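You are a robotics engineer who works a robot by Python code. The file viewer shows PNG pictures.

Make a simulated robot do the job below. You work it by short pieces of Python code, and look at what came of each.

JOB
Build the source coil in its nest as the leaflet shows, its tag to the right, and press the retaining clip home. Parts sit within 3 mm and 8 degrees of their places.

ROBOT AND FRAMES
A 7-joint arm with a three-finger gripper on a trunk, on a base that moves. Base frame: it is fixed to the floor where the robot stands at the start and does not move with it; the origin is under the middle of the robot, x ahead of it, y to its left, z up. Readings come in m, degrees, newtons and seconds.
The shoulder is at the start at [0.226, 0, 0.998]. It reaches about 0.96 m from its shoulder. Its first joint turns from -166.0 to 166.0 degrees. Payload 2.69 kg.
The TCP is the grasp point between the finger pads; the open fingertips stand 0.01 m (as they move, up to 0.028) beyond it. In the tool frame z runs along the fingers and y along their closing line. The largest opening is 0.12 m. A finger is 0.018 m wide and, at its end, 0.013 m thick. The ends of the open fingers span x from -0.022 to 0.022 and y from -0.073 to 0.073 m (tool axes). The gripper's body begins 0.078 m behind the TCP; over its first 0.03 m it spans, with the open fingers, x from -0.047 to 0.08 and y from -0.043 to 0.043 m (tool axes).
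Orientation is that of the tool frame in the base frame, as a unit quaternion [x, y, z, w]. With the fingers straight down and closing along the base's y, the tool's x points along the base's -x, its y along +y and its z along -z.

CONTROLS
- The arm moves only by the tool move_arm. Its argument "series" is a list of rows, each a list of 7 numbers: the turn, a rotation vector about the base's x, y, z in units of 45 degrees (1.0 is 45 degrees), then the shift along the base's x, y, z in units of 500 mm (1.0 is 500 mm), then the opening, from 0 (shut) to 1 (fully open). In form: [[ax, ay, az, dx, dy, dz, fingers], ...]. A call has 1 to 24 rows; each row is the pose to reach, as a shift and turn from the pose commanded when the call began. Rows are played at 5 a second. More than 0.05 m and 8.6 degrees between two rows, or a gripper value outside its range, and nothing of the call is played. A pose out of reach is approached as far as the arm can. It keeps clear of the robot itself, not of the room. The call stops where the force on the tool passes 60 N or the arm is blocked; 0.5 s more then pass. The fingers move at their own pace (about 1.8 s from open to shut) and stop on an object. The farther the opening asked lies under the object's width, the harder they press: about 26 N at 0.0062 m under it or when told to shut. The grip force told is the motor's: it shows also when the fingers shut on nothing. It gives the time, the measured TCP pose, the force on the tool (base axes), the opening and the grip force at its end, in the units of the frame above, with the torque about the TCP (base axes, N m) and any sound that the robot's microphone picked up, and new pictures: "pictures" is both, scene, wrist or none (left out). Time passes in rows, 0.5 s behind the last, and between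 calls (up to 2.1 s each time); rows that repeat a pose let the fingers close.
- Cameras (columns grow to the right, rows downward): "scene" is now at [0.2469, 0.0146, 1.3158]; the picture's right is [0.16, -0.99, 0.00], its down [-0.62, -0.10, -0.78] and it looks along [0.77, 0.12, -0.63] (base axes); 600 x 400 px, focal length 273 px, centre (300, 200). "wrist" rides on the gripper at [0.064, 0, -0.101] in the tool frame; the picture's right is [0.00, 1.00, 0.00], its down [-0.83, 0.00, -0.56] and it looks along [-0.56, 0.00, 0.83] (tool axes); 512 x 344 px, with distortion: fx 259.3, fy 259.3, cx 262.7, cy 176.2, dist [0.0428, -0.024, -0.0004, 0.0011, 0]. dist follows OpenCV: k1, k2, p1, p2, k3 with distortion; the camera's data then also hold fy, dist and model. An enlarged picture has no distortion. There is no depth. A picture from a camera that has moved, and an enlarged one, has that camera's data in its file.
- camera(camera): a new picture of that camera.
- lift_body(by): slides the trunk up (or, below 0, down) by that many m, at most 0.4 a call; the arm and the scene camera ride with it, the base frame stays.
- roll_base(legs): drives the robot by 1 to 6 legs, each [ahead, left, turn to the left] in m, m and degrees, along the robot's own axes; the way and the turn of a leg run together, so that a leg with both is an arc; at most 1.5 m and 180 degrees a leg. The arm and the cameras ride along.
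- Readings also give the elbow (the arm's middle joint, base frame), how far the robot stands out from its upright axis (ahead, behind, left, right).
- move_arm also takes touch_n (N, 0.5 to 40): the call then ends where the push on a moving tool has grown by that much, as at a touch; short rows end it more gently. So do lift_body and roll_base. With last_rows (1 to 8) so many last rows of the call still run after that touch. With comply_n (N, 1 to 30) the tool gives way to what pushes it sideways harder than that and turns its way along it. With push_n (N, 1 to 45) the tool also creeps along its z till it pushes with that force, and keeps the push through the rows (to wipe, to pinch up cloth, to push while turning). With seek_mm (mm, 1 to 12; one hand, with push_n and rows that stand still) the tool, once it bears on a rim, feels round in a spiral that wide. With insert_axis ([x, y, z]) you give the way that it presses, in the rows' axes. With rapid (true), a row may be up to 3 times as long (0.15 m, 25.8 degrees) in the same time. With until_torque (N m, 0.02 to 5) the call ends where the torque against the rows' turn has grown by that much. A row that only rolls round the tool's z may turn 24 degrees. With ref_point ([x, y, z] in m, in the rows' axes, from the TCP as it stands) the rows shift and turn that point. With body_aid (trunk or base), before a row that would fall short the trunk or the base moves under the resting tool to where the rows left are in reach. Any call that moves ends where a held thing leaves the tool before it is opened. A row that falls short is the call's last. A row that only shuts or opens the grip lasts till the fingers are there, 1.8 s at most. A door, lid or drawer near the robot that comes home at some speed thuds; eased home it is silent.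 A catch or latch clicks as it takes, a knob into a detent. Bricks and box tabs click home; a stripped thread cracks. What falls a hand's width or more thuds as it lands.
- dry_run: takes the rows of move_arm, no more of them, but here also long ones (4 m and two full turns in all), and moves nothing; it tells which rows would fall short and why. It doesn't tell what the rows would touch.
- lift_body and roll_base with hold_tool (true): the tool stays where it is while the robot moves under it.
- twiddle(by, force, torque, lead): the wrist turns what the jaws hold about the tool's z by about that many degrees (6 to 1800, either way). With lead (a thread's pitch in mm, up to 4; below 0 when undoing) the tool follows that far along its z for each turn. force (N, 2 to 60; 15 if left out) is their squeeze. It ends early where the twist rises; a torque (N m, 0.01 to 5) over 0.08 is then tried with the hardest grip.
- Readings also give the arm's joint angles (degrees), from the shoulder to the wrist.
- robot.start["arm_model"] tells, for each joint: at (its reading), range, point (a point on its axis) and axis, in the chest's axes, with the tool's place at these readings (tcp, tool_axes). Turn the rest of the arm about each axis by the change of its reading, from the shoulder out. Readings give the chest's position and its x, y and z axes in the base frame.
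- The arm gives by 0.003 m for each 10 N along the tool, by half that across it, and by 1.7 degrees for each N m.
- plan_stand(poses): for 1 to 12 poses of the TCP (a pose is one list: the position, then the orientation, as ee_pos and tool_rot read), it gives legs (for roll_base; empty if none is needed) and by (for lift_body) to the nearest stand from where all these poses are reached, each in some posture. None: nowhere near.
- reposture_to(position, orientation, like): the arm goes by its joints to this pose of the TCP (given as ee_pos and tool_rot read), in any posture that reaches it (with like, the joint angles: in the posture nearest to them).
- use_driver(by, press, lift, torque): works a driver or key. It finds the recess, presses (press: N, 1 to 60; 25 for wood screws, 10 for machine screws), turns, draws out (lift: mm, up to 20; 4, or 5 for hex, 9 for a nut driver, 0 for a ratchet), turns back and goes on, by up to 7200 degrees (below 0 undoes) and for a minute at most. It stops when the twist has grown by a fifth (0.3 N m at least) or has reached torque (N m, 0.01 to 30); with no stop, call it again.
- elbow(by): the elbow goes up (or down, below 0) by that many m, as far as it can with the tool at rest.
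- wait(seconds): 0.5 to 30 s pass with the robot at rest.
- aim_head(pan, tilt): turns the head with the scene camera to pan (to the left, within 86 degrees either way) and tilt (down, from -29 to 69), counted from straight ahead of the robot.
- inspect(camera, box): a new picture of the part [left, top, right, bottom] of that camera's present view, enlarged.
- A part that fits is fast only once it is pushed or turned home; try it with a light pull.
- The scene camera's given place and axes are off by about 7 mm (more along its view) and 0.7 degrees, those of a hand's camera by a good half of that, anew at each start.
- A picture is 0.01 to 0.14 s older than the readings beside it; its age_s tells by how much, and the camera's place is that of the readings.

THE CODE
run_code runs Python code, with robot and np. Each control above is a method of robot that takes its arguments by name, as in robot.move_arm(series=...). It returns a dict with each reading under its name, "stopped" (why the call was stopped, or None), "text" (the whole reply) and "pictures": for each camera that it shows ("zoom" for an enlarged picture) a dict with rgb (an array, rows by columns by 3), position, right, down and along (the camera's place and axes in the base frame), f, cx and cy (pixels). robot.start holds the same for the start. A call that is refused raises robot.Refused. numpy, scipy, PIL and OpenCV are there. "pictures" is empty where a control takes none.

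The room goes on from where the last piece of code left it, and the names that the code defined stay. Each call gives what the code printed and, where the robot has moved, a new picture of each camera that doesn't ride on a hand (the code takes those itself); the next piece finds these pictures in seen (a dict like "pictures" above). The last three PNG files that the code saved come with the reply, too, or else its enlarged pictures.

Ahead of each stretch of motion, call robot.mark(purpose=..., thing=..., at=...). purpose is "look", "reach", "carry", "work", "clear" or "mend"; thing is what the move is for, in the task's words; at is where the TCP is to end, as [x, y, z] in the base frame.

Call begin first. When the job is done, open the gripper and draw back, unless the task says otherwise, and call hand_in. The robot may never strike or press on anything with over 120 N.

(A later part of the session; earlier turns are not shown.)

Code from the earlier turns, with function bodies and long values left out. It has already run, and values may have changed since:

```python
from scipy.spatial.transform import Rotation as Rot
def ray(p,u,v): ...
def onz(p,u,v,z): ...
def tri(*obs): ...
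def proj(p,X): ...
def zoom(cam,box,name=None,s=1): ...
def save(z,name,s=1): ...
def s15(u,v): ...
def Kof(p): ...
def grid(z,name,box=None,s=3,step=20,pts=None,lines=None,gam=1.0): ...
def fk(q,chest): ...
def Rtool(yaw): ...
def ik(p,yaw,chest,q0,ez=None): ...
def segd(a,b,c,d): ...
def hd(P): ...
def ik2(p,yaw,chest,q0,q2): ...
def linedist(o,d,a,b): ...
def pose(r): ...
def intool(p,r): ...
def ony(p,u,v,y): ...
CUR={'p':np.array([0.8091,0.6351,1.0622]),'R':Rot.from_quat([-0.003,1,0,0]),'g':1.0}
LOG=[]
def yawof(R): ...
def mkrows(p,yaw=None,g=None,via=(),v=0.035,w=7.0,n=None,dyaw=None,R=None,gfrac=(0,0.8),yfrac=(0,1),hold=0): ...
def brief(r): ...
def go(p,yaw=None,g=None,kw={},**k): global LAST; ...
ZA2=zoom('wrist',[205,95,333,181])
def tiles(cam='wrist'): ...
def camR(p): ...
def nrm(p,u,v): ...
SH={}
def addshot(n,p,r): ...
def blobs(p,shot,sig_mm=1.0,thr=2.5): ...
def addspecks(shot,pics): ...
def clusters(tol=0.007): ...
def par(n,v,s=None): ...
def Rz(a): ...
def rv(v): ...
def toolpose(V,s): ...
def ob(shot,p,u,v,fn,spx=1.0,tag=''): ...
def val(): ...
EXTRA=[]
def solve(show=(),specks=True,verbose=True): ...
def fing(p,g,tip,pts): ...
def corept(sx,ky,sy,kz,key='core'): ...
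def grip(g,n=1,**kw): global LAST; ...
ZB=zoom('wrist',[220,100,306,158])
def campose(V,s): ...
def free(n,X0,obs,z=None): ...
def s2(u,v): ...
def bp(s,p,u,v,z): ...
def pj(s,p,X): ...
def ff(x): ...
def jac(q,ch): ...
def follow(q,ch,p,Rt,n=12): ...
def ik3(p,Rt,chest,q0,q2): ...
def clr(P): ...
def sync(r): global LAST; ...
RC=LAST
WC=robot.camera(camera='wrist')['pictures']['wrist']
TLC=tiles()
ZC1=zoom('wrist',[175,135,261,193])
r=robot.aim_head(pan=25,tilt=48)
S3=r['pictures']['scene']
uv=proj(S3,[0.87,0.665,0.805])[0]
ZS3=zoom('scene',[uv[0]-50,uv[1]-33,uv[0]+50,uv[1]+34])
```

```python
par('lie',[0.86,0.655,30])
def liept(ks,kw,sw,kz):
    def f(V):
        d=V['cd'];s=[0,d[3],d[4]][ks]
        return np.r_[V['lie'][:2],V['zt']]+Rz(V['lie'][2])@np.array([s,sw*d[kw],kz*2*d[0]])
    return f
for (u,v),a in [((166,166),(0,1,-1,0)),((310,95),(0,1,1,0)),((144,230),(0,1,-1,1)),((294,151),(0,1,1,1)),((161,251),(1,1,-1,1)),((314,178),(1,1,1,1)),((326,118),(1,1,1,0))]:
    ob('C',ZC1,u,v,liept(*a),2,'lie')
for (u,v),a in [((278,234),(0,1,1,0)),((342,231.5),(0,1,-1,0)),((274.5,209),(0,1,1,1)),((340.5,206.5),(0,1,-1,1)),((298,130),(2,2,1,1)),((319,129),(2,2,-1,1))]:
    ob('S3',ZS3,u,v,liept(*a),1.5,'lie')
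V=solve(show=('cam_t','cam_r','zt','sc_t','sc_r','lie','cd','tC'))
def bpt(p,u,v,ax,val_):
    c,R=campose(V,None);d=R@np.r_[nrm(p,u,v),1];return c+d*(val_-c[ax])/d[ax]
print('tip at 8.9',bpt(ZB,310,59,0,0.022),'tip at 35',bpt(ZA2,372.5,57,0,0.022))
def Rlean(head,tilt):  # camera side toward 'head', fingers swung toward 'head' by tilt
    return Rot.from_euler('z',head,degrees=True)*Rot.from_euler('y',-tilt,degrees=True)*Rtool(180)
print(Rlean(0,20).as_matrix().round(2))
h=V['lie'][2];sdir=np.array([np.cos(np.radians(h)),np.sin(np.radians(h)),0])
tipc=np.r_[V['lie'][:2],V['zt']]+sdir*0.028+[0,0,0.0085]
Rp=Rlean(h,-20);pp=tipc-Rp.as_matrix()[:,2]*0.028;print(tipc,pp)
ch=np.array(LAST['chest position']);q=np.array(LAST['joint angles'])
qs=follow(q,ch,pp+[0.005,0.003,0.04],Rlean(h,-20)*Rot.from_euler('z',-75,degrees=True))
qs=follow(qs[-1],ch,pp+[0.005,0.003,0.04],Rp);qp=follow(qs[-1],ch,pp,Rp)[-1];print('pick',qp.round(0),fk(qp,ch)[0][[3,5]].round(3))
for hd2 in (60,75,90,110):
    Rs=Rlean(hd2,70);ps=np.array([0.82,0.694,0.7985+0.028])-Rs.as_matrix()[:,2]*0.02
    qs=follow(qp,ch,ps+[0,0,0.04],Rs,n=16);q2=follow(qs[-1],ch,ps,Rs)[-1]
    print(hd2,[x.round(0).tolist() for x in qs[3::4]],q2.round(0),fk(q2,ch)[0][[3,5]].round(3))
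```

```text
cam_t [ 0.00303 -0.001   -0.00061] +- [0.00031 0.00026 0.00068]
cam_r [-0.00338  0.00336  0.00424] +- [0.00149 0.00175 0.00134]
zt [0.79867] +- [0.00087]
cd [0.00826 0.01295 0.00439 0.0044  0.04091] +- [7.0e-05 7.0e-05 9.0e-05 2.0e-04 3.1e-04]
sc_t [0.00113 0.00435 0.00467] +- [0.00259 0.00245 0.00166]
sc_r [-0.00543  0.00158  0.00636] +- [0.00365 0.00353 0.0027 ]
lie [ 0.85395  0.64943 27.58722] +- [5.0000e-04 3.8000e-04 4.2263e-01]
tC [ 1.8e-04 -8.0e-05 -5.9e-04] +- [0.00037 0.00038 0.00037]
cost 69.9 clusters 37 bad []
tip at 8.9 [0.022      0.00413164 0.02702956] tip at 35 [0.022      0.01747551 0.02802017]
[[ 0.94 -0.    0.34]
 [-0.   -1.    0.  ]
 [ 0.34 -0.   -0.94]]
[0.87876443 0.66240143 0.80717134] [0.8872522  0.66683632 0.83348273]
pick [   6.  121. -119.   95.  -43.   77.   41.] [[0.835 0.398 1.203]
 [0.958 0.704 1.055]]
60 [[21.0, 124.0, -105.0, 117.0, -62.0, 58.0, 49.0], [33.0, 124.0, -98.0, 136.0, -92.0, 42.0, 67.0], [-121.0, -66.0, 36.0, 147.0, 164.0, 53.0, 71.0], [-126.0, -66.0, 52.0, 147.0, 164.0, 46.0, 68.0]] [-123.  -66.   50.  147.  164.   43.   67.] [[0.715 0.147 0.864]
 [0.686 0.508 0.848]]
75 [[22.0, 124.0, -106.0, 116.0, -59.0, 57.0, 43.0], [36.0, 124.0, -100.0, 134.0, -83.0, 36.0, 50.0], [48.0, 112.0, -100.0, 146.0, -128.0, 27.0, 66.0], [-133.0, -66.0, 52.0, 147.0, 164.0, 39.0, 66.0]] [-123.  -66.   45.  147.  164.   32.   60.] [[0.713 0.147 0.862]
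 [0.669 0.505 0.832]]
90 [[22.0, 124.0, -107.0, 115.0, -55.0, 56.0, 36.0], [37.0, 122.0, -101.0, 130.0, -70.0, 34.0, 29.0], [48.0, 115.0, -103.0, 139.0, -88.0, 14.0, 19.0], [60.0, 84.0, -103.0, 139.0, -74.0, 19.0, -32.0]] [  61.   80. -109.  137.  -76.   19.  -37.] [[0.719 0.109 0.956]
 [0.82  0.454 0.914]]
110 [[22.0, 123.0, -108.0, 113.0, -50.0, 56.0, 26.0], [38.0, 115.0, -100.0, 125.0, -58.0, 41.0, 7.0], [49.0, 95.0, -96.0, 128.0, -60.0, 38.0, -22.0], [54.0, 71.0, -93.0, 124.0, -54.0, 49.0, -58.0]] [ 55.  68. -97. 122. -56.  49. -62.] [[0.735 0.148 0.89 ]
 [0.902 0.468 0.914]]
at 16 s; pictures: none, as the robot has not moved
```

```python
def simpath(q,ch,poses):
    out=[]
    for p,R in poses: q=follow(q,ch,np.array(p),R,n=1)[-1];out.append(q)
    return np.array(out)
def rep(qs,ch):
    Ps=np.array([fk(q,ch)[0] for q in qs])
    print('   end',qs[-1].round(0),'elbow',Ps[-1,3].round(3),'min ez %.3f'%Ps[:,3,2].min(),'min|q6| %.0f'%np.abs(qs[:,5]).min(),'max q4 %.0f'%qs[:,3].max(),'step %.0f'%np.abs(np.diff(qs,axis=0)).max(),'clr',min(min(clr(P)) for P in Ps))
for xy in ([0.82,0.694],[0.86,0.70],[0.86,0.74]):
  for hd2 in (80,90,100):
    Rs=Rlean(hd2,70);ps=np.r_[xy,0.7985+0.028]-Rs.as_matrix()[:,2]*0.02
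    poses=[(pp+[0,0,0.03],Rp)]
    for s in np.linspace(0,1,17)[1:]:
        poses.append((pp+[0,0,0.03]+(ps-pp)*s+[0,0,0.01*s],Rlean(h+(hd2-h)*s,-20+90*s)))
    poses+=[(ps+[0,0,0.02],Rs),(ps,Rs)]
    qs=simpath(qp,ch,poses);print(xy,hd2);rep(qs,ch)
```

```text
[0.82, 0.694] 80
   end [ -83.  -66.  147.  147. -164.  -19.   96.] elbow [0.497 0.059 0.912] min ez 0.674 min|q6| 19 max q4 147 step 328 clr 0.255
[0.82, 0.694] 90
   end [  50.  103. -119.  137. -123.  -10.   19.] elbow [0.766 0.146 1.095] min ez 1.095 min|q6| 1 max q4 144 step 11 clr 0.225
[0.82, 0.694] 100
   end [  59.   71. -102.  130.  -63.   36.  -53.] elbow [0.718 0.125 0.909] min ez 0.909 min|q6| 20 max q4 140 step 19 clr 0.226
[0.86, 0.7] 80
   end [  55.   90. -112.  137. -145.    6.   40.] elbow [0.75  0.124 1.017] min ez 1.017 min|q6| 6 max q4 142 step 9 clr 0.226
[0.86, 0.7] 90
   end [  41.  114. -126.  130. -110.  -23.   14.] elbow [0.792 0.202 1.158] min ez 1.149 min|q6| 2 max q4 138 step 19 clr 0.249
[0.86, 0.7] 100
   end [ 56.  69. -98. 123. -61.  40. -56.] elbow [0.734 0.144 0.897] min ez 0.897 min|q6| 25 max q4 135 step 16 clr 0.221
[0.86, 0.74] 80
   end [  48.   86. -110.  135. -153.   12.   48.] elbow [0.78  0.154 0.997] min ez 0.997 min|q6| 12 max q4 140 step 10 clr 0.213
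[0.86, 0.74] 90
   end [  41.  102. -117.  129. -121.   -9.   22.] elbow [0.805 0.188 1.088] min ez 1.088 min|q6| 0 max q4 136 step 11 clr 0.218
[0.86, 0.74] 100
   end [ 49.  70. -98. 121. -64.  35. -52.] elbow [0.765 0.169 0.905] min ez 0.905 min|q6| 21 max q4 133 step 18 clr 0.212
at 16 s; pictures: none, as the robot has not moved
```

```python
q=np.array(LAST['joint angles'])
for by in (0.3,0.25,0.2):
  ch2=ch+[0.03,by-0.4,0]
  # roll with the tool held still = tool moves the other way relative to the chest
  qh=follow(q,ch2,CUR['p'],Rtool(-1))[-1]
  qa=follow(qh,ch2,pp+[0.005,0.003,0.04],Rlean(h,-20)*Rot.from_euler('z',-75,degrees=True))[-1]
  qa=follow(qa,ch2,pp+[0.005,0.003,0.04],Rp)[-1];qp2=follow(qa,ch2,pp,Rp)[-1];print('stand',by,'pick',qp2.round(0),fk(qp2,ch2)[0][3].round(3))
  for xy in ([0.87,0.66],):
   for hd2 in (28,45,60):
    Rs=Rlean(hd2,70);ps=np.r_[xy,0.7985+0.028]-Rs.as_matrix()[:,2]*0.02
    poses=[(pp+[0,0,0.03],Rp)]
    for s in np.linspace(0,1,17)[1:]:
        poses.append((pp+[0,0,0.03]+(ps-pp)*s+[0,0,0.01*s],Rlean(h+(hd2-h)*s,-20+90*s)))
    poses+=[(ps+[0,0,0.02],Rs),(ps,Rs)]
    qs=simpath(qp2,ch2,poses);print(xy,hd2);rep(qs,ch2)
    poses=[(ps+(np.r_[xy,0.885]-ps)*s,Rlean(hd2,70-70*s)) for s in np.linspace(0,1,13)[1:]]
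    rep(simpath(qs[-1],ch2,poses),ch2)
```

```text
stand 0.3 pick [ -11.  121. -126.   85.  -36.   77.   43.] [0.853 0.39  1.201]
[0.87, 0.66] 28
   end [ -11.  114. -127.  143. -158.   99.  140.] elbow [0.874 0.389 1.158] min ez 1.158 min|q6| 62 max q4 145 step 8 clr 0.319
   end [  5. 117. -98. 105. -65.  76.  67.] elbow [0.872 0.305 1.19 ] min ez 1.177 min|q6| 63 max q4 143 step 9 clr 0.308
[0.87, 0.66] 45
   end [  46.  -66.  -58.  147. -164.   66.  -76.] elbow [0.343 0.55  0.868] min ez 0.854 min|q6| 57 max q4 147 step 285 clr 0.274
   end [ 120.  -66.   15.  147. -164.   89. -172.] elbow [0.697 0.576 0.854] min ez 0.853 min|q6| 46 max q4 147 step 97 clr 0.529
[0.87, 0.66] 60
   end [  17.  124.  147.  147.  164.   14. -172.] elbow [0.843 0.19  1.208] min ez 0.853 min|q6| 3 max q4 147 step 328 clr 0.139
   end [-101.  118.   99.  105.   64.   75.  -59.] elbow [0.519 0.62  1.197] min ez 1.186 min|q6| 58 max q4 147 step 31 clr 0.474
stand 0.25 pick [ -22.  120. -133.   75.  -30.   78.   41.] [0.838 0.392 1.192]
[0.87, 0.66] 28
   end [ -18.  115. -127.  135. -153.   96.  140.] elbow [0.858 0.379 1.164] min ez 1.164 min|q6| 62 max q4 137 step 8 clr 0.318
   end [  -3.  116. -100.   97.  -65.   78.   67.] elbow [0.871 0.304 1.182] min ez 1.181 min|q6| 63 max q4 135 step 9 clr 0.303
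[0.87, 0.66] 45
   end [-164.  124. -147.  147. -164.  -47.   25.] elbow [0.239 0.318 1.208] min ez 1.184 min|q6| 47 max q4 147 step 168 clr 0.267
   end [ 164.  124.   45.  147. -141.  -65.  164.] elbow [0.266 0.195 1.253] min ez 1.208 min|q6| 0 max q4 147 step 276 clr 0.584
[0.87, 0.66] 60
   end [ 102.    6. -147.  142. -164.   67.   -8.] elbow [0.564 0.237 0.67 ] min ez 0.670 min|q6| 50 max q4 144 step 87 clr 0.125
   end [-164.  -66.  108.  120. -104.  115.   37.] elbow [0.877 0.19  0.895] min ez 0.670 min|q6| 75 max q4 140 step 34 clr 0.24
stand 0.2 pick [ -28.  114. -132.   63.  -32.   84.   42.] [0.833 0.381 1.158]
[0.87, 0.66] 28
   end [ -25.  116. -128.  127. -148.   92.  140.] elbow [0.839 0.364 1.168] min ez 1.168 min|q6| 62 max q4 129 step 10 clr 0.317
   end [ -12.  115. -103.   87.  -64.   79.   66.] elbow [0.863 0.302 1.173] min ez 1.173 min|q6| 62 max q4 127 step 9 clr 0.301
[0.87, 0.66] 45
   end [ -28.  124. -145.  134. -164.   73.  154.] elbow [0.814 0.367 1.209] min ez 1.171 min|q6| 57 max q4 136 step 15 clr 0.274
   end [ -13.  116. -105.   87.  -62.   77.   48.] elbow [0.858 0.304 1.183] min ez 1.183 min|q6| 52 max q4 133 step 12 clr 0.289
[0.87, 0.66] 60
   end [  53.  -66.  -64.  135. -164.   75.  -84.] elbow [0.377 0.475 0.871] min ez 0.783 min|q6| 49 max q4 146 step 147 clr 0.142
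   end [164. 124.  49. 147.  42.  66. -27.] elbow [0.265 0.146 1.252] min ez 0.866 min|q6| 28 max q4 147 step 344 clr 0.237
at 16 s; pictures: none, as the robot has not moved
```

```python
Rs=Rlean(-1.2,70);ps=np.array([0.841,0.294,0.808+0.028])-Rs.as_matrix()[:,2]*0.027
ql=follow(qp,ch,pp+[0,0,0.045],Rp)[-1]
for b in ([0.11,0.04],[0.08,0.04],[0.08,0.0],[0.12,0.0]):
    dch=np.array([b[0]-0.29,b[1]-0.4,0]);ch2=ch+dch;p0=pp+[0,0,0.045]+dch
    poses=[(p0+(ps+[0,0,0.03]-p0)*s,Rlean(h+(-1.2-h)*s,-20+90*s)) for s in np.linspace(0,1,17)]+[(ps,Rs)]
    qs=simpath(ql,ch2,poses);print(b,p0.round(3));rep(qs,ch2)
def golean(p,head,tilt,g=None,n=12,via=(),kw={},gfrac=(0,0.8),rfrac=(0,1),hold=0,dry=False):
    # path with heading and lean blended separately
    global LAST
    rows,p,R,g=mkrows(p,R=CUR['R'],g=g,n=n,via=via,gfrac=gfrac)
    h0,t0=CUR['ht'];R0=CUR['R'];Rn=Rlean(head,tilt);err=(R0*Rlean(h0,t0).inv()).as_rotvec()
    tt=np.linspace(0,1,1000);vv=np.minimum(1,np.minimum(tt,1-tt)/0.15+0.02);S=np.cumsum(vv);S=(S-S[0])/(S[-1]-S[0])
    for i,row in enumerate(rows):
        s=np.interp(np.clip(((i+1)/n-rfrac[0])/(rfrac[1]-rfrac[0]),0,1),tt,S)
        Rk=Rot.from_rotvec(err*(1-s))*Rlean(h0+(head-h0)*s,t0+(tilt-t0)*s)
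        row[:3]=[float(a) for a in (Rk*R0.inv()).as_rotvec(degrees=True)/45]
    rows+=[rows[-1]]*hold
    if dry: print(robot.dry_run(series=rows)['text']);return rows
    r=robot.move_arm(series=rows,**kw);LAST=r;LOG.append(r)
    CUR.update(p=p if r['stopped'] is None else np.array(r['ee_pos']),R=Rn,g=g,ht=(head,tilt))
    brief(r);return r
CUR['ht']=(179.0,0)
hov=pp-Rp.as_matrix()[:,2]*0.035
golean(hov,h,-20,g=0.032/0.12,n=22,dry=True)
robot.mark(purpose='mend',thing='core',at=pp.round(4).tolist())
RD=golean(hov,h,-20,g=0.032/0.12,n=22)
WD=robot.camera(camera='wrist')['pictures']['wrist'];save(WD,'a.png',2)
```

```text
[0.11, 0.04] [0.707 0.307 0.878]
   end [   5.  115. -125.  128. -147.   94.  138.] elbow [0.672 0.041 1.167] min ez 1.167 min|q6| 62 max q4 131 step 8 clr 0.297
[0.08, 0.04] [0.677 0.307 0.878]
   end [   6.  115. -125.  124. -148.   90.  135.] elbow [0.643 0.031 1.164] min ez 1.164 min|q6| 61 max q4 127 step 8 clr 0.321
[0.08, 0.0] [0.677 0.267 0.878]
   end [  -0.  115. -126.  119. -144.   90.  135.] elbow [0.642 0.031 1.163] min ez 1.163 min|q6| 61 max q4 123 step 8 clr 0.304
[0.12, 0.0] [0.717 0.267 0.878]
   end [  -3.  115. -126.  124. -142.   95.  139.] elbow [0.679 0.044 1.167] min ez 1.167 min|q6| 62 max q4 128 step 8 clr 0.271
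every row is in reach
t 20.7 stop None pos [0.8984, 0.6742, 0.8662] yaw -152.49 tilt [-17.45  -8.91] F [-0.2, 0.1, 0.0] M [0.0, 0.04, -0.02] grip 0.0319 0.1
  q [11.1, 109.3, -101.1, 91.9, -55.5, 91.8, 48.6] elbow [0.8592, 0.3686, 1.1421] chest [0.4163, 0.4007, 1.0337]
  >> joints allow a turn about the tool's z of: [130.0, -230.0]
at 21 s; pictures: scene, a.png
```

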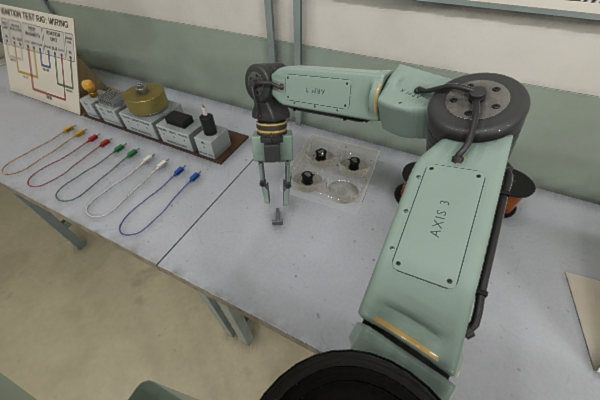

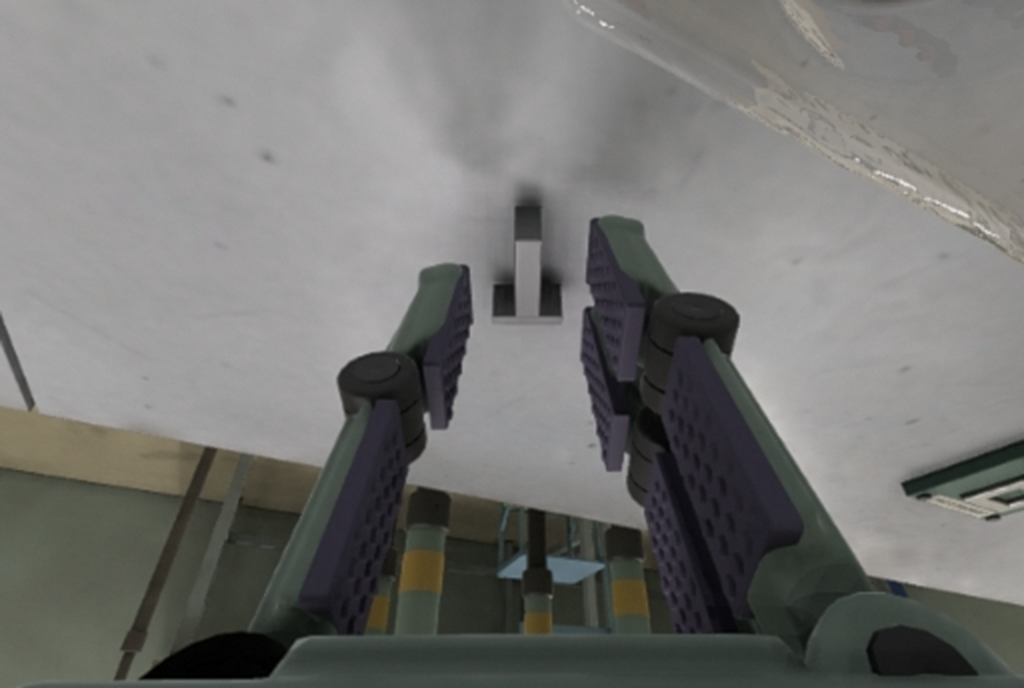

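```python
addshot('D',WD,RD)
ZD1=zoom('wrist',[215,97,317,166]);grid(ZD1,'a.png',box=[120,0,380,346],s=4)
ZD2=zoom('wrist',[426,205,512,263]);grid(ZD2,'b.png',s=2)
TLD=[zoom('wrist',[l,t,l+171,t+115]) for t in (0,105) for l in (0,170,340)];addspecks('D',TLD)
ZS4=zoom('scene',[228,170,328,237]);grid(ZS4,'c.png',s=2)
```

```text
D diff [0.5 0.4 0.3] [ 0.19 -0.04  0.08]
D 18 specks
at 21 s; pictures: a.png, b.png, c.png
```

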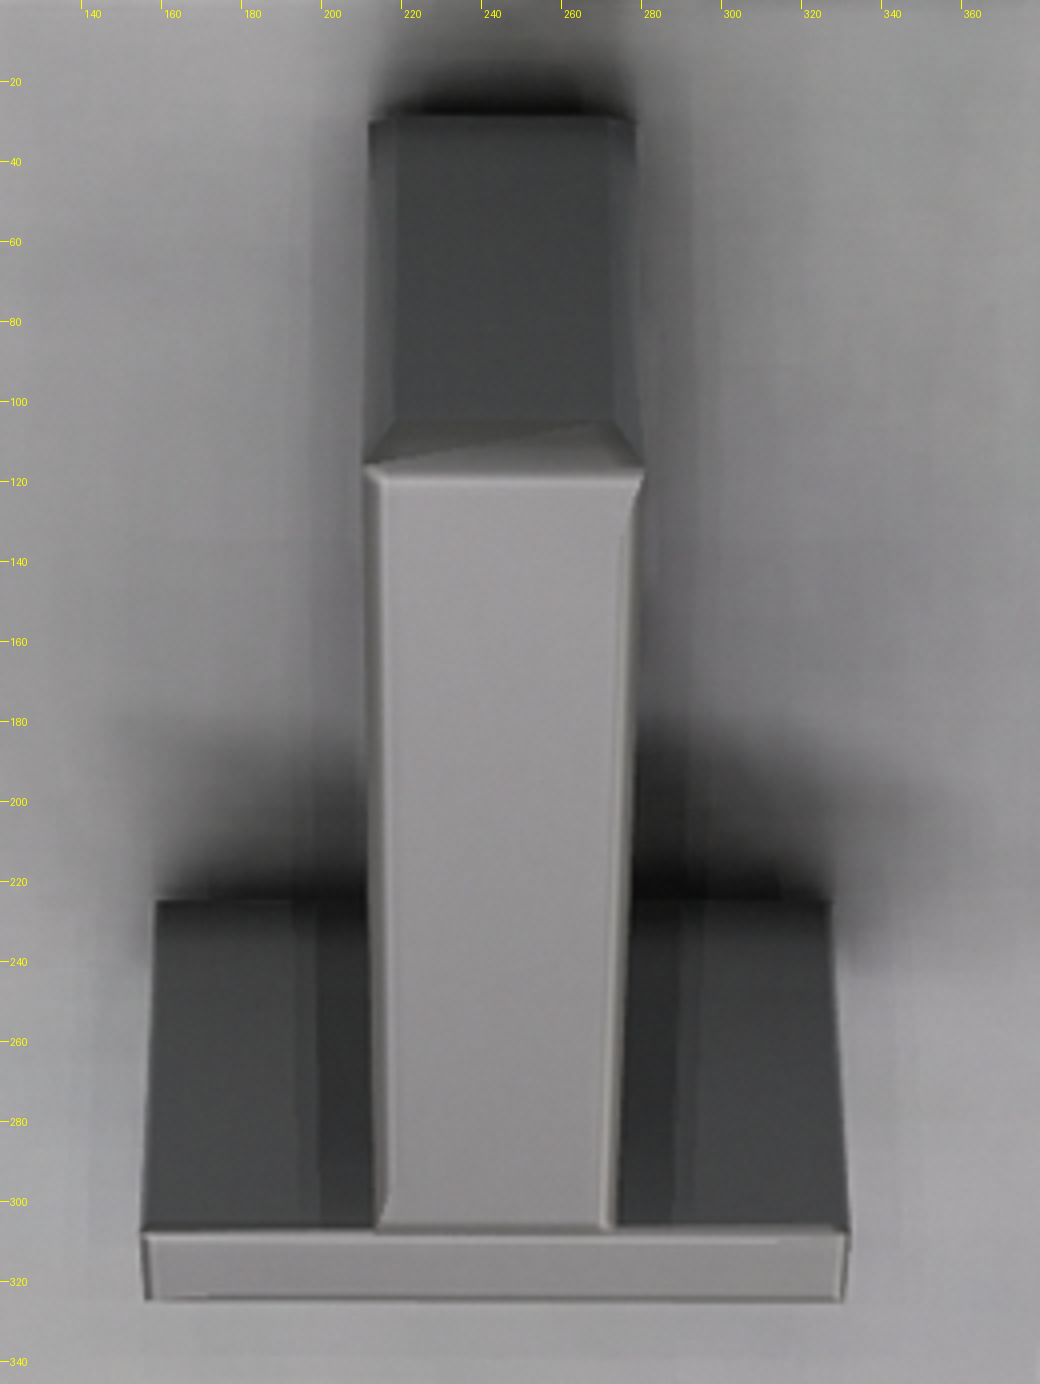

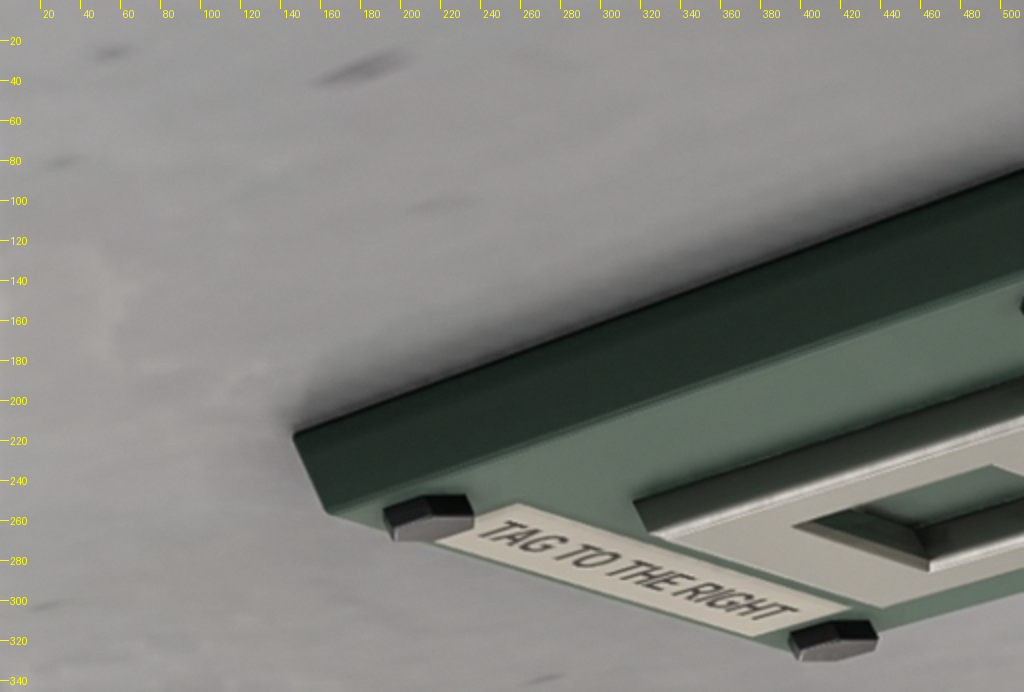

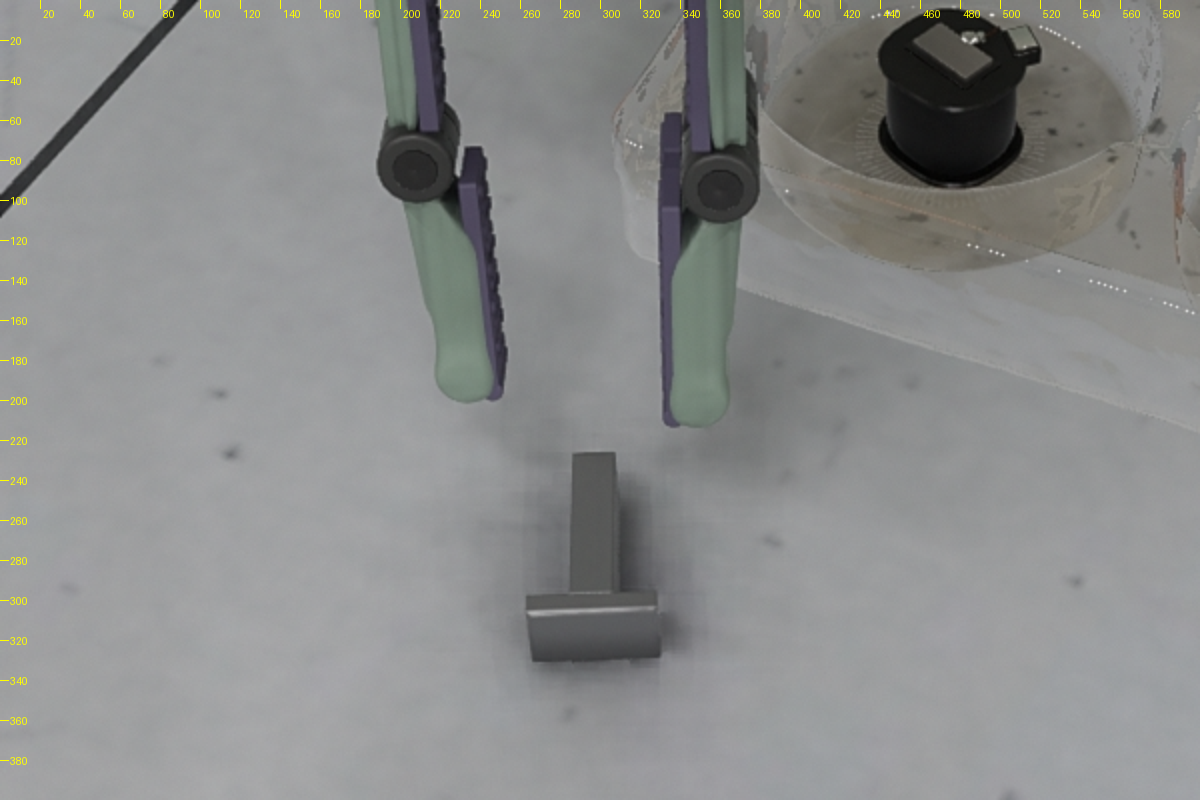

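```python
for (u,v),a in [((158.5,224.5),(1,1,1,0)),((327.5,225),(1,1,-1,0)),((154.7,307.5),(1,1,1,1)),((332.5,308),(1,1,-1,1)),((156,325),(0,1,1,1)),((331,325.5),(0,1,-1,1))]:
    ob('D',ZD1,u,v,liept(*a),1.2,'lie')
par('csh',0.039,0.003)
for (u,v),(sw,kz) in [((210.5,116),(1,1)),((280.5,117),(-1,1)),((211.7,30),(1,0)),((279,30),(-1,0))]:
    ob('D',ZD1,u,v,lambda V,sw=sw,kz=kz:np.r_[V['lie'][:2],V['zt']]+Rz(V['lie'][2])@np.array([V['csh'][0],sw*V['cd'][2],kz*2*V['cd'][0]]),1.5,'liesh')
V=solve(show=('cam_t','cam_r','zt','lie','cd','csh','tD','rD'))
t,R=toolpose(V,'D');print('tool',t,'cmd',CUR['p'],'head',np.degrees(np.arctan2(-R[0,1],R[1,1]))+180)
h2=V['lie'][2];sdir=Rz(h2)[:,0]
tipc=np.r_[V['lie'][:2],V['zt']]+sdir*0.0285+[0,0,0.0085]
Rp=Rlean(h2,-20);pp2=tipc-Rp.as_matrix()[:,2]*0.028
print('target',pp2,'delta',pp2-t)
```

```text
cam_t [ 0.00292 -0.00119 -0.00094] +- [0.00027 0.00022 0.00062]
cam_r [-0.0047   0.0053   0.00378] +- [0.00119 0.0015  0.00129]
zt [0.79891] +- [0.00069]
cd [0.0083  0.01296 0.00438 0.00423 0.04086] +- [5.0e-05 5.0e-05 6.0e-05 1.5e-04 2.9e-04]
lie [ 0.85343  0.65    27.34508] +- [0.00035 0.00031 0.17854]
csh [0.0405] +- [0.00021]
tD [ 4.5e-04 -6.5e-04 -1.0e-05] +- [0.00049 0.00034 0.00041]
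rD [-0.00021 -0.00119  0.00029] +- [0.00141 0.00188 0.00149]
cost 86.8 clusters 38 bad []
tool [0.89911102 0.67374814 0.86634146] cmd [0.89786192 0.67237994 0.86637198] head 27.51205363080996
target [0.88724965 0.66749438 0.83371831] delta [-0.01186137 -0.00625376 -0.03262315]
at 21 s; pictures: none, as the robot has not moved
```

```python
p=CUR['p']+(pp2-t)+[0,0,-0.0007]
robot.mark(purpose='mend',thing='core',at=p.round(4).tolist())
r=golean(p,h+(h2-27.51),-20,g=0.02/0.12,n=8,kw=dict(touch_n=3))
RE0=r
ZE0=zoom('wrist',[215,115,317,184]);grid(ZE0,'a.png',s=2)
ZS5=zoom('scene',[228,175,328,242]);grid(ZS5,'b.png',s=2)
```

```text
t 23.2 stop stopped in row 8: the force on the tool changed by as much as was asked; the commanded pose now lies on the row's line, as far along as the tool got pos [0.8868, 0.6673, 0.833] yaw -152.52 tilt [-17.32  -9.  ] F [-0.5, -0.4, 0.3] M [-0.02, 0.0, 0.02] grip 0.0195 0.1
  q [12.1, 107.5, -103.0, 95.6, -57.7, 88.4, 50.0] elbow [0.8608, 0.364, 1.1313] chest [0.4162, 0.4006, 1.0337]
  >> joints allow a turn about the tool's z of: [130.0, -230.0]
  >> stopped in row 8: the force on the tool changed by as much as was asked; the commanded pose now lies on the row's line, as far along as the tool got
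at 23 s; pictures: scene, a.png, b.png
```

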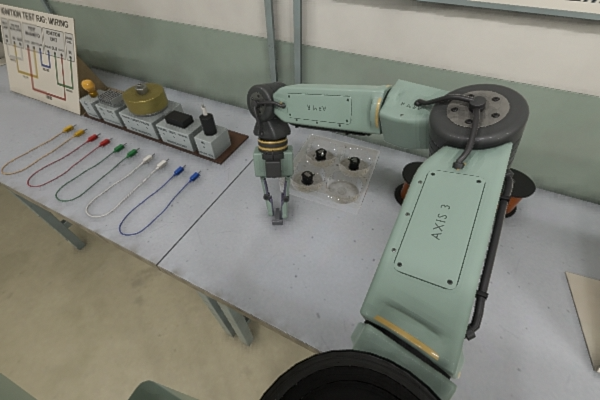

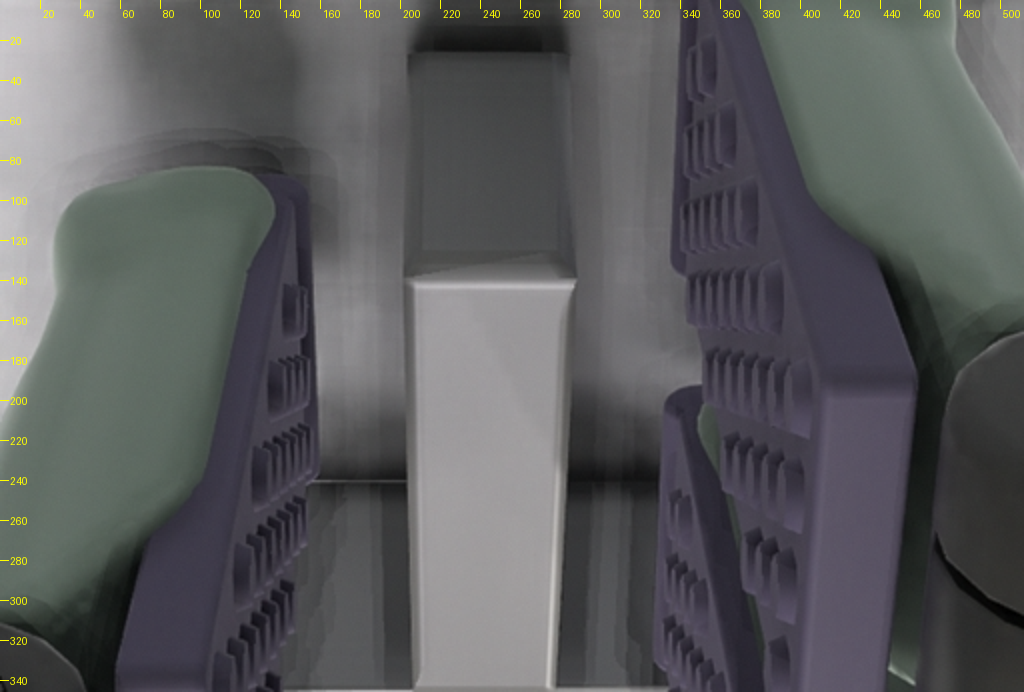

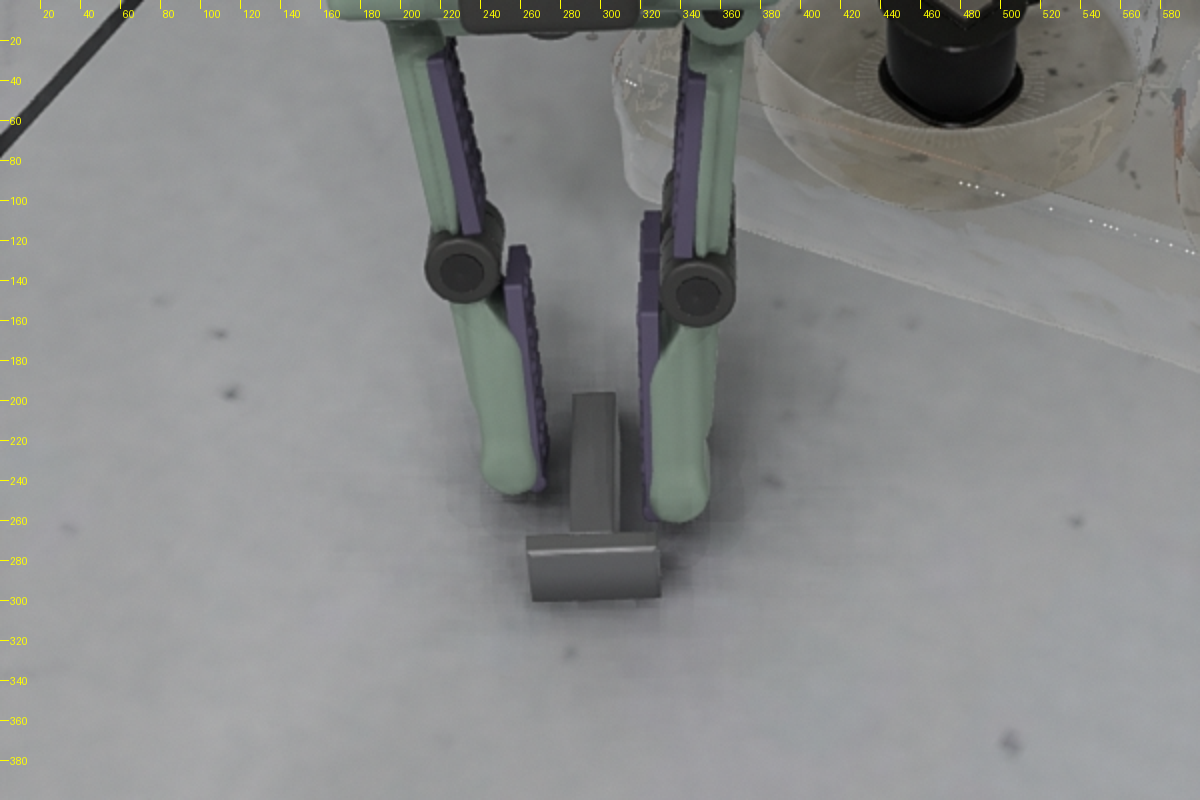

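```python
CUR['p']=p+[0,0,0.0002]
RE=grip(0.0)
ZE1=zoom('wrist',[208,115,320,190]);grid(ZE1,'a.png',s=2)
WE=robot.camera(camera='wrist')['pictures']['wrist'];addshot('E',WE,RE)
robot.mark(purpose='carry',thing='core',at=[0.815,0.294,0.845])
r=golean(CUR['p']+[0,0,0.04],*CUR['ht'],n=5)
ZE2=zoom('wrist',[208,115,320,190]);grid(ZE2,'b.png',s=2)
```

```text
t 24.1 stop None pos [0.8868, 0.6673, 0.833] yaw -152.52 tilt [-17.32  -9.  ] F [-0.6, -0.5, -0.5] M [0.0, 0.0, 0.04] grip 0.0088 25.9
  q [12.1, 107.5, -103.0, 95.6, -57.7, 88.4, 50.1] elbow [0.8608, 0.364, 1.1313] chest [0.4162, 0.4006, 1.0338]
  >> mean force: [0.13, -0.16, 0.16]
  >> joints allow a turn about the tool's z of: [130.0, -230.0]
E diff [ 1.1 -0.3  0.6] [0.07 0.02 0.12]
t 25.5 stop None pos [0.888, 0.6672, 0.8738] yaw -152.52 tilt [-17.32  -9.  ] F [-0.1, -0.4, -0.6] M [0.0, -0.02, -0.05] grip 0.0088 26.0
  q [12.8, 110.4, -100.0, 95.0, -54.8, 91.5, 49.9] elbow [0.8533, 0.3603, 1.1517] chest [0.4162, 0.4006, 1.0338]
  >> joints allow a turn about the tool's z of: [130.0, -230.0]
at 25 s; pictures: scene, a.png, b.png
```

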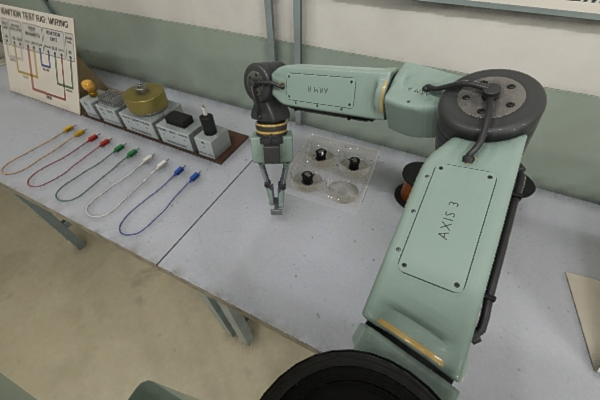

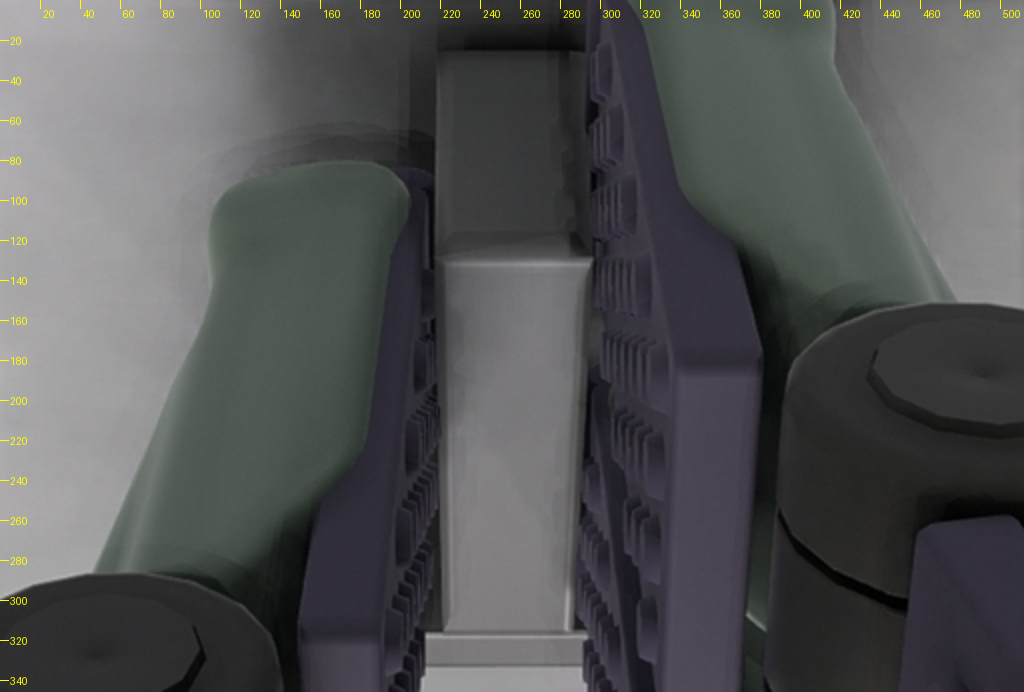

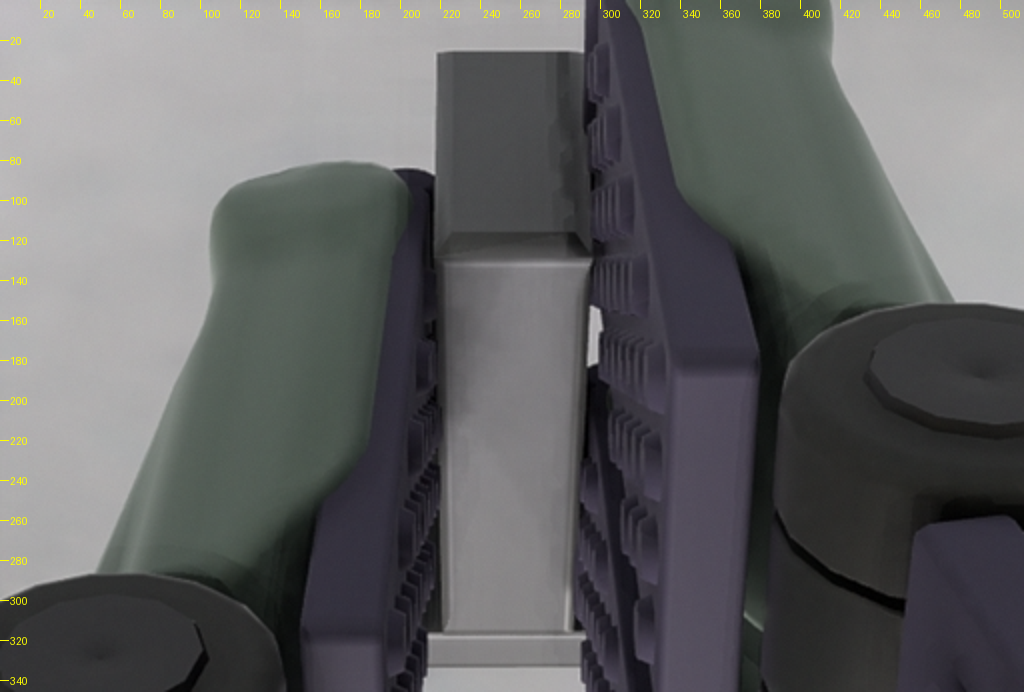

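```python
ql=np.array(LAST['joint angles']);ch=np.array(LAST['chest position'])
for b in ([0.12,0.0],[0.15,0.0],[0.18,-0.03]):
    dch=np.array([b[0]-0.29,b[1]-0.4,0]);ch2=ch+dch;p0=CUR['p']+dch
    poses=[(p0+(ps+[0,0,0.03]-p0)*s,Rlean(h+(-1.2-h)*s,-20+90*s)) for s in np.linspace(0,1,17)]+[(ps,Rs)]
    qs=simpath(ql,ch2,poses);print(b,p0.round(3));rep(qs,ch2)
r=sync(robot.roll_base(legs=[[-0.142,-0.40,0]]));S4=r['pictures']['scene'];RF=r
WF=robot.camera(camera='wrist')['pictures']['wrist'];save(WF,'a.png',2)
ZF_=zoom('wrist',[208,115,320,190]);grid(ZF_,'b.png',s=2)
```

```text
[0.12, 0.0] [0.716 0.266 0.873]
   end [  -3.  115. -126.  123. -142.   95.  139.] elbow [0.679 0.045 1.169] min ez 1.153 min|q6| 62 max q4 128 step 8 clr 0.235
[0.15, 0.0] [0.746 0.266 0.873]
   end [  -5.  116. -126.  127. -140.   98.  142.] elbow [0.706 0.058 1.171] min ez 1.153 min|q6| 62 max q4 131 step 8 clr 0.207
[0.18, -0.03] [0.776 0.236 0.873]
   end [ -12.  116. -126.  125. -135.  101.  145.] elbow [0.726 0.068 1.171] min ez 1.153 min|q6| 63 max q4 130 step 8 clr 0.173
t 29.3 stop None pos [0.7461, 0.264, 0.8731] yaw -152.61 tilt [-17.36  -8.87] F [0.9, 0.2, -0.1] M [0.03, -0.02, 0.03] grip 0.0088 25.8
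  q [12.7, 110.4, -100.0, 94.9, -54.7, 91.6, 49.9] elbow [0.7158, -0.0419, 1.1521] chest [0.2756, -0.0014, 1.0335]
at 29 s; pictures: scene, a.png, b.png
```

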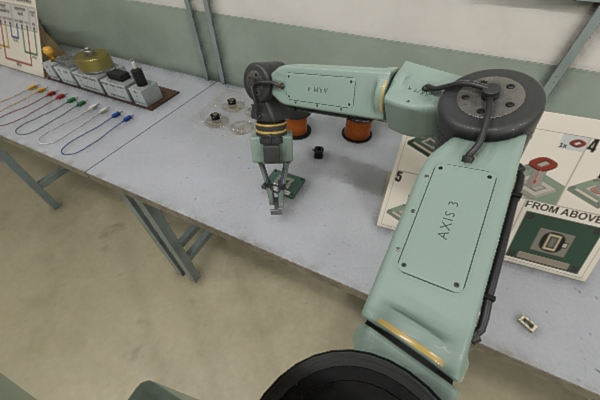

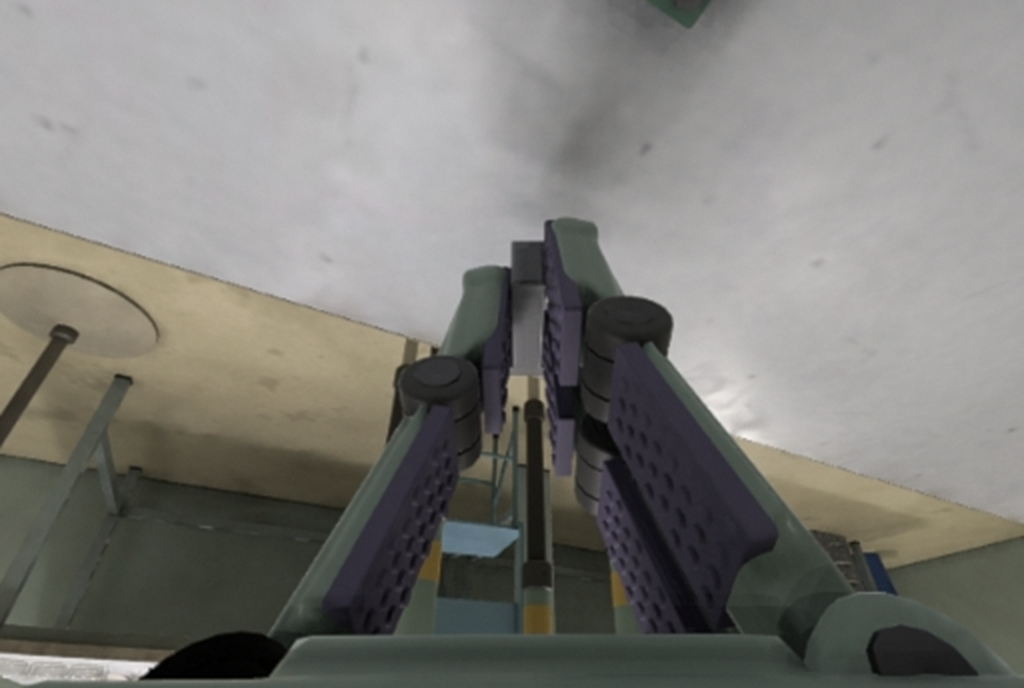

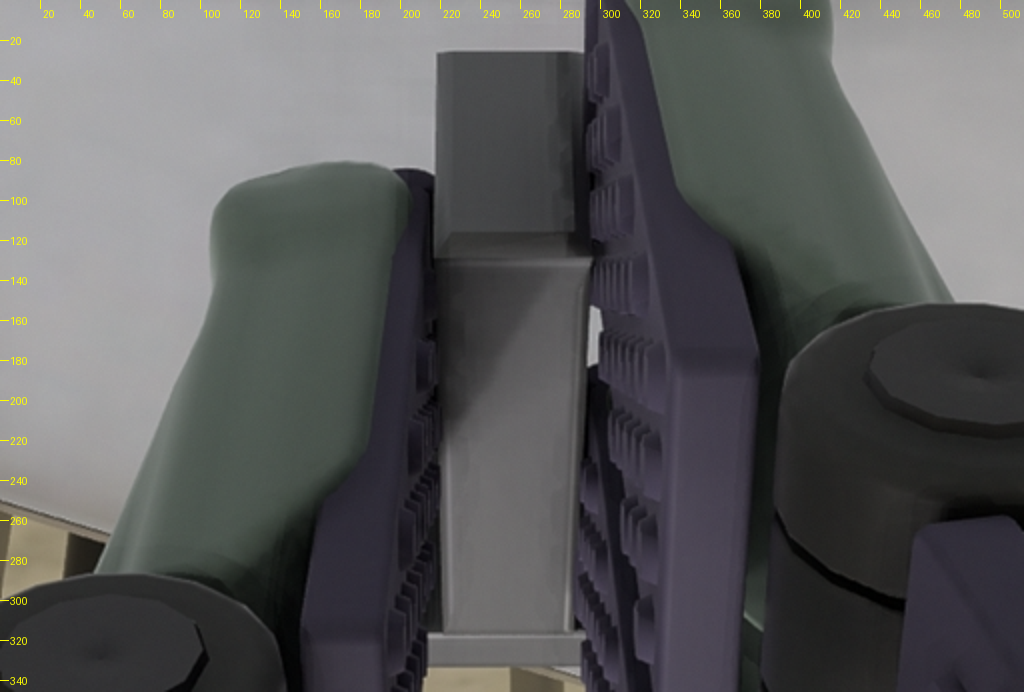

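```python
addshot('F',WF,RF);TLF=[zoom('wrist',[l,t,l+171,t+115]) for t in (0,105) for l in (0,170,340)];addspecks('F',TLF)
SH['S4']=dict(t=np.array(S4['position']),R=camR(S4))
ZS_clip2=zoom('scene',[477,290,577,357]);ZS_bob2=zoom('scene',[260,135,360,202]);ZS_top=zoom('scene',[495,200,600,280])
grid(ZS_clip2,'a.png',box=[200,120,400,280],s=5);grid(ZS_bob2,'b.png',s=2);save(ZS_top,'c.png',2)
# core in the tool frame: foot-bottom centre (x,y,z) and lean
par('inh',[-0.027,0,0.037,20.0],[0.003,0.0005,0.003,0.4])
def inh(V,s,w,zz):
    a=np.radians(V['inh'][3]);es=np.array([np.cos(a),0,-np.sin(a)]);ez=np.array([-np.sin(a),0,-np.cos(a)])
    return V['inh'][:3]+es*s+ez*zz+np.array([0,-w,0])
for (u,v),f in [((218,25),lambda V:inh(V,V['csh'][0],V['cd'][2],-V['cd'][0])),((217.5,129),lambda V:inh(V,V['csh'][0],V['cd'][2],V['cd'][0])),((295.5,129),lambda V:inh(V,V['csh'][0],-V['cd'][2],V['cd'][0])),((221,316.5),lambda V:inh(V,V['cd'][3],V['cd'][2],V['cd'][0])),((287,316.5),lambda V:inh(V,V['cd'][3],-V['cd'][2],V['cd'][0])),((253.7,333),lambda V:inh(V,0,0,V['cd'][0]))]:
    ob(None,ZF_,u,v,f,1.0,'inh')
def tie(V):
    t,R=toolpose(V,'E');X=t+R@V['inh'][:3];return (X-np.r_[V['lie'][:2],V['zt']+V['cd'][0]])/0.0003
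EXTRA.append(tie)
V=solve(show=('cam_t','cam_r','zt','cd','csh','inh','tE','b1','b2','b3','b4'))
print('nest',(V['b1']+V['b2']+V['b3']+V['b4'])/4)
```

```text
F diff [ 0.6 -0.4  1.2] [-0.06 -0.04  0.02]
F 27 specks
cam_t [ 0.00284 -0.00127 -0.00075] +- [0.00025 0.00019 0.00057]
cam_r [-0.00509  0.00529  0.00346] +- [0.00102 0.00137 0.00109]
zt [0.7987] +- [0.0006]
cd [0.00831 0.01295 0.00436 0.00418 0.04084] +- [5.0e-05 5.0e-05 4.0e-05 1.3e-04 2.9e-04]
b1 [0.80847 0.25451 0.81055] +- [0.00415 0.00123 0.00401]
b2 [0.87005 0.25317 0.81089] +- [0.00492 0.0013  0.00416]
b3 [0.87258 0.33562 0.81007] +- [0.00096 0.00082 0.00113]
b4 [0.81077 0.33682 0.80897] +- [0.00085 0.00088 0.00119]
csh [0.04046] +- [0.00018]
inh [-2.615000e-02 -7.000000e-05  3.783000e-02  2.024189e+01] +- [3.4000e-04 9.0000e-05 6.7000e-04 2.5187e-01]
tE [-0.00042  0.00014  0.00028] +- [0.00045 0.00038 0.00042]
cost 94.6 clusters 50 bad []
nest [0.8404659  0.295032   0.81012151]
at 29 s; pictures: a.png, b.png, c.png
```

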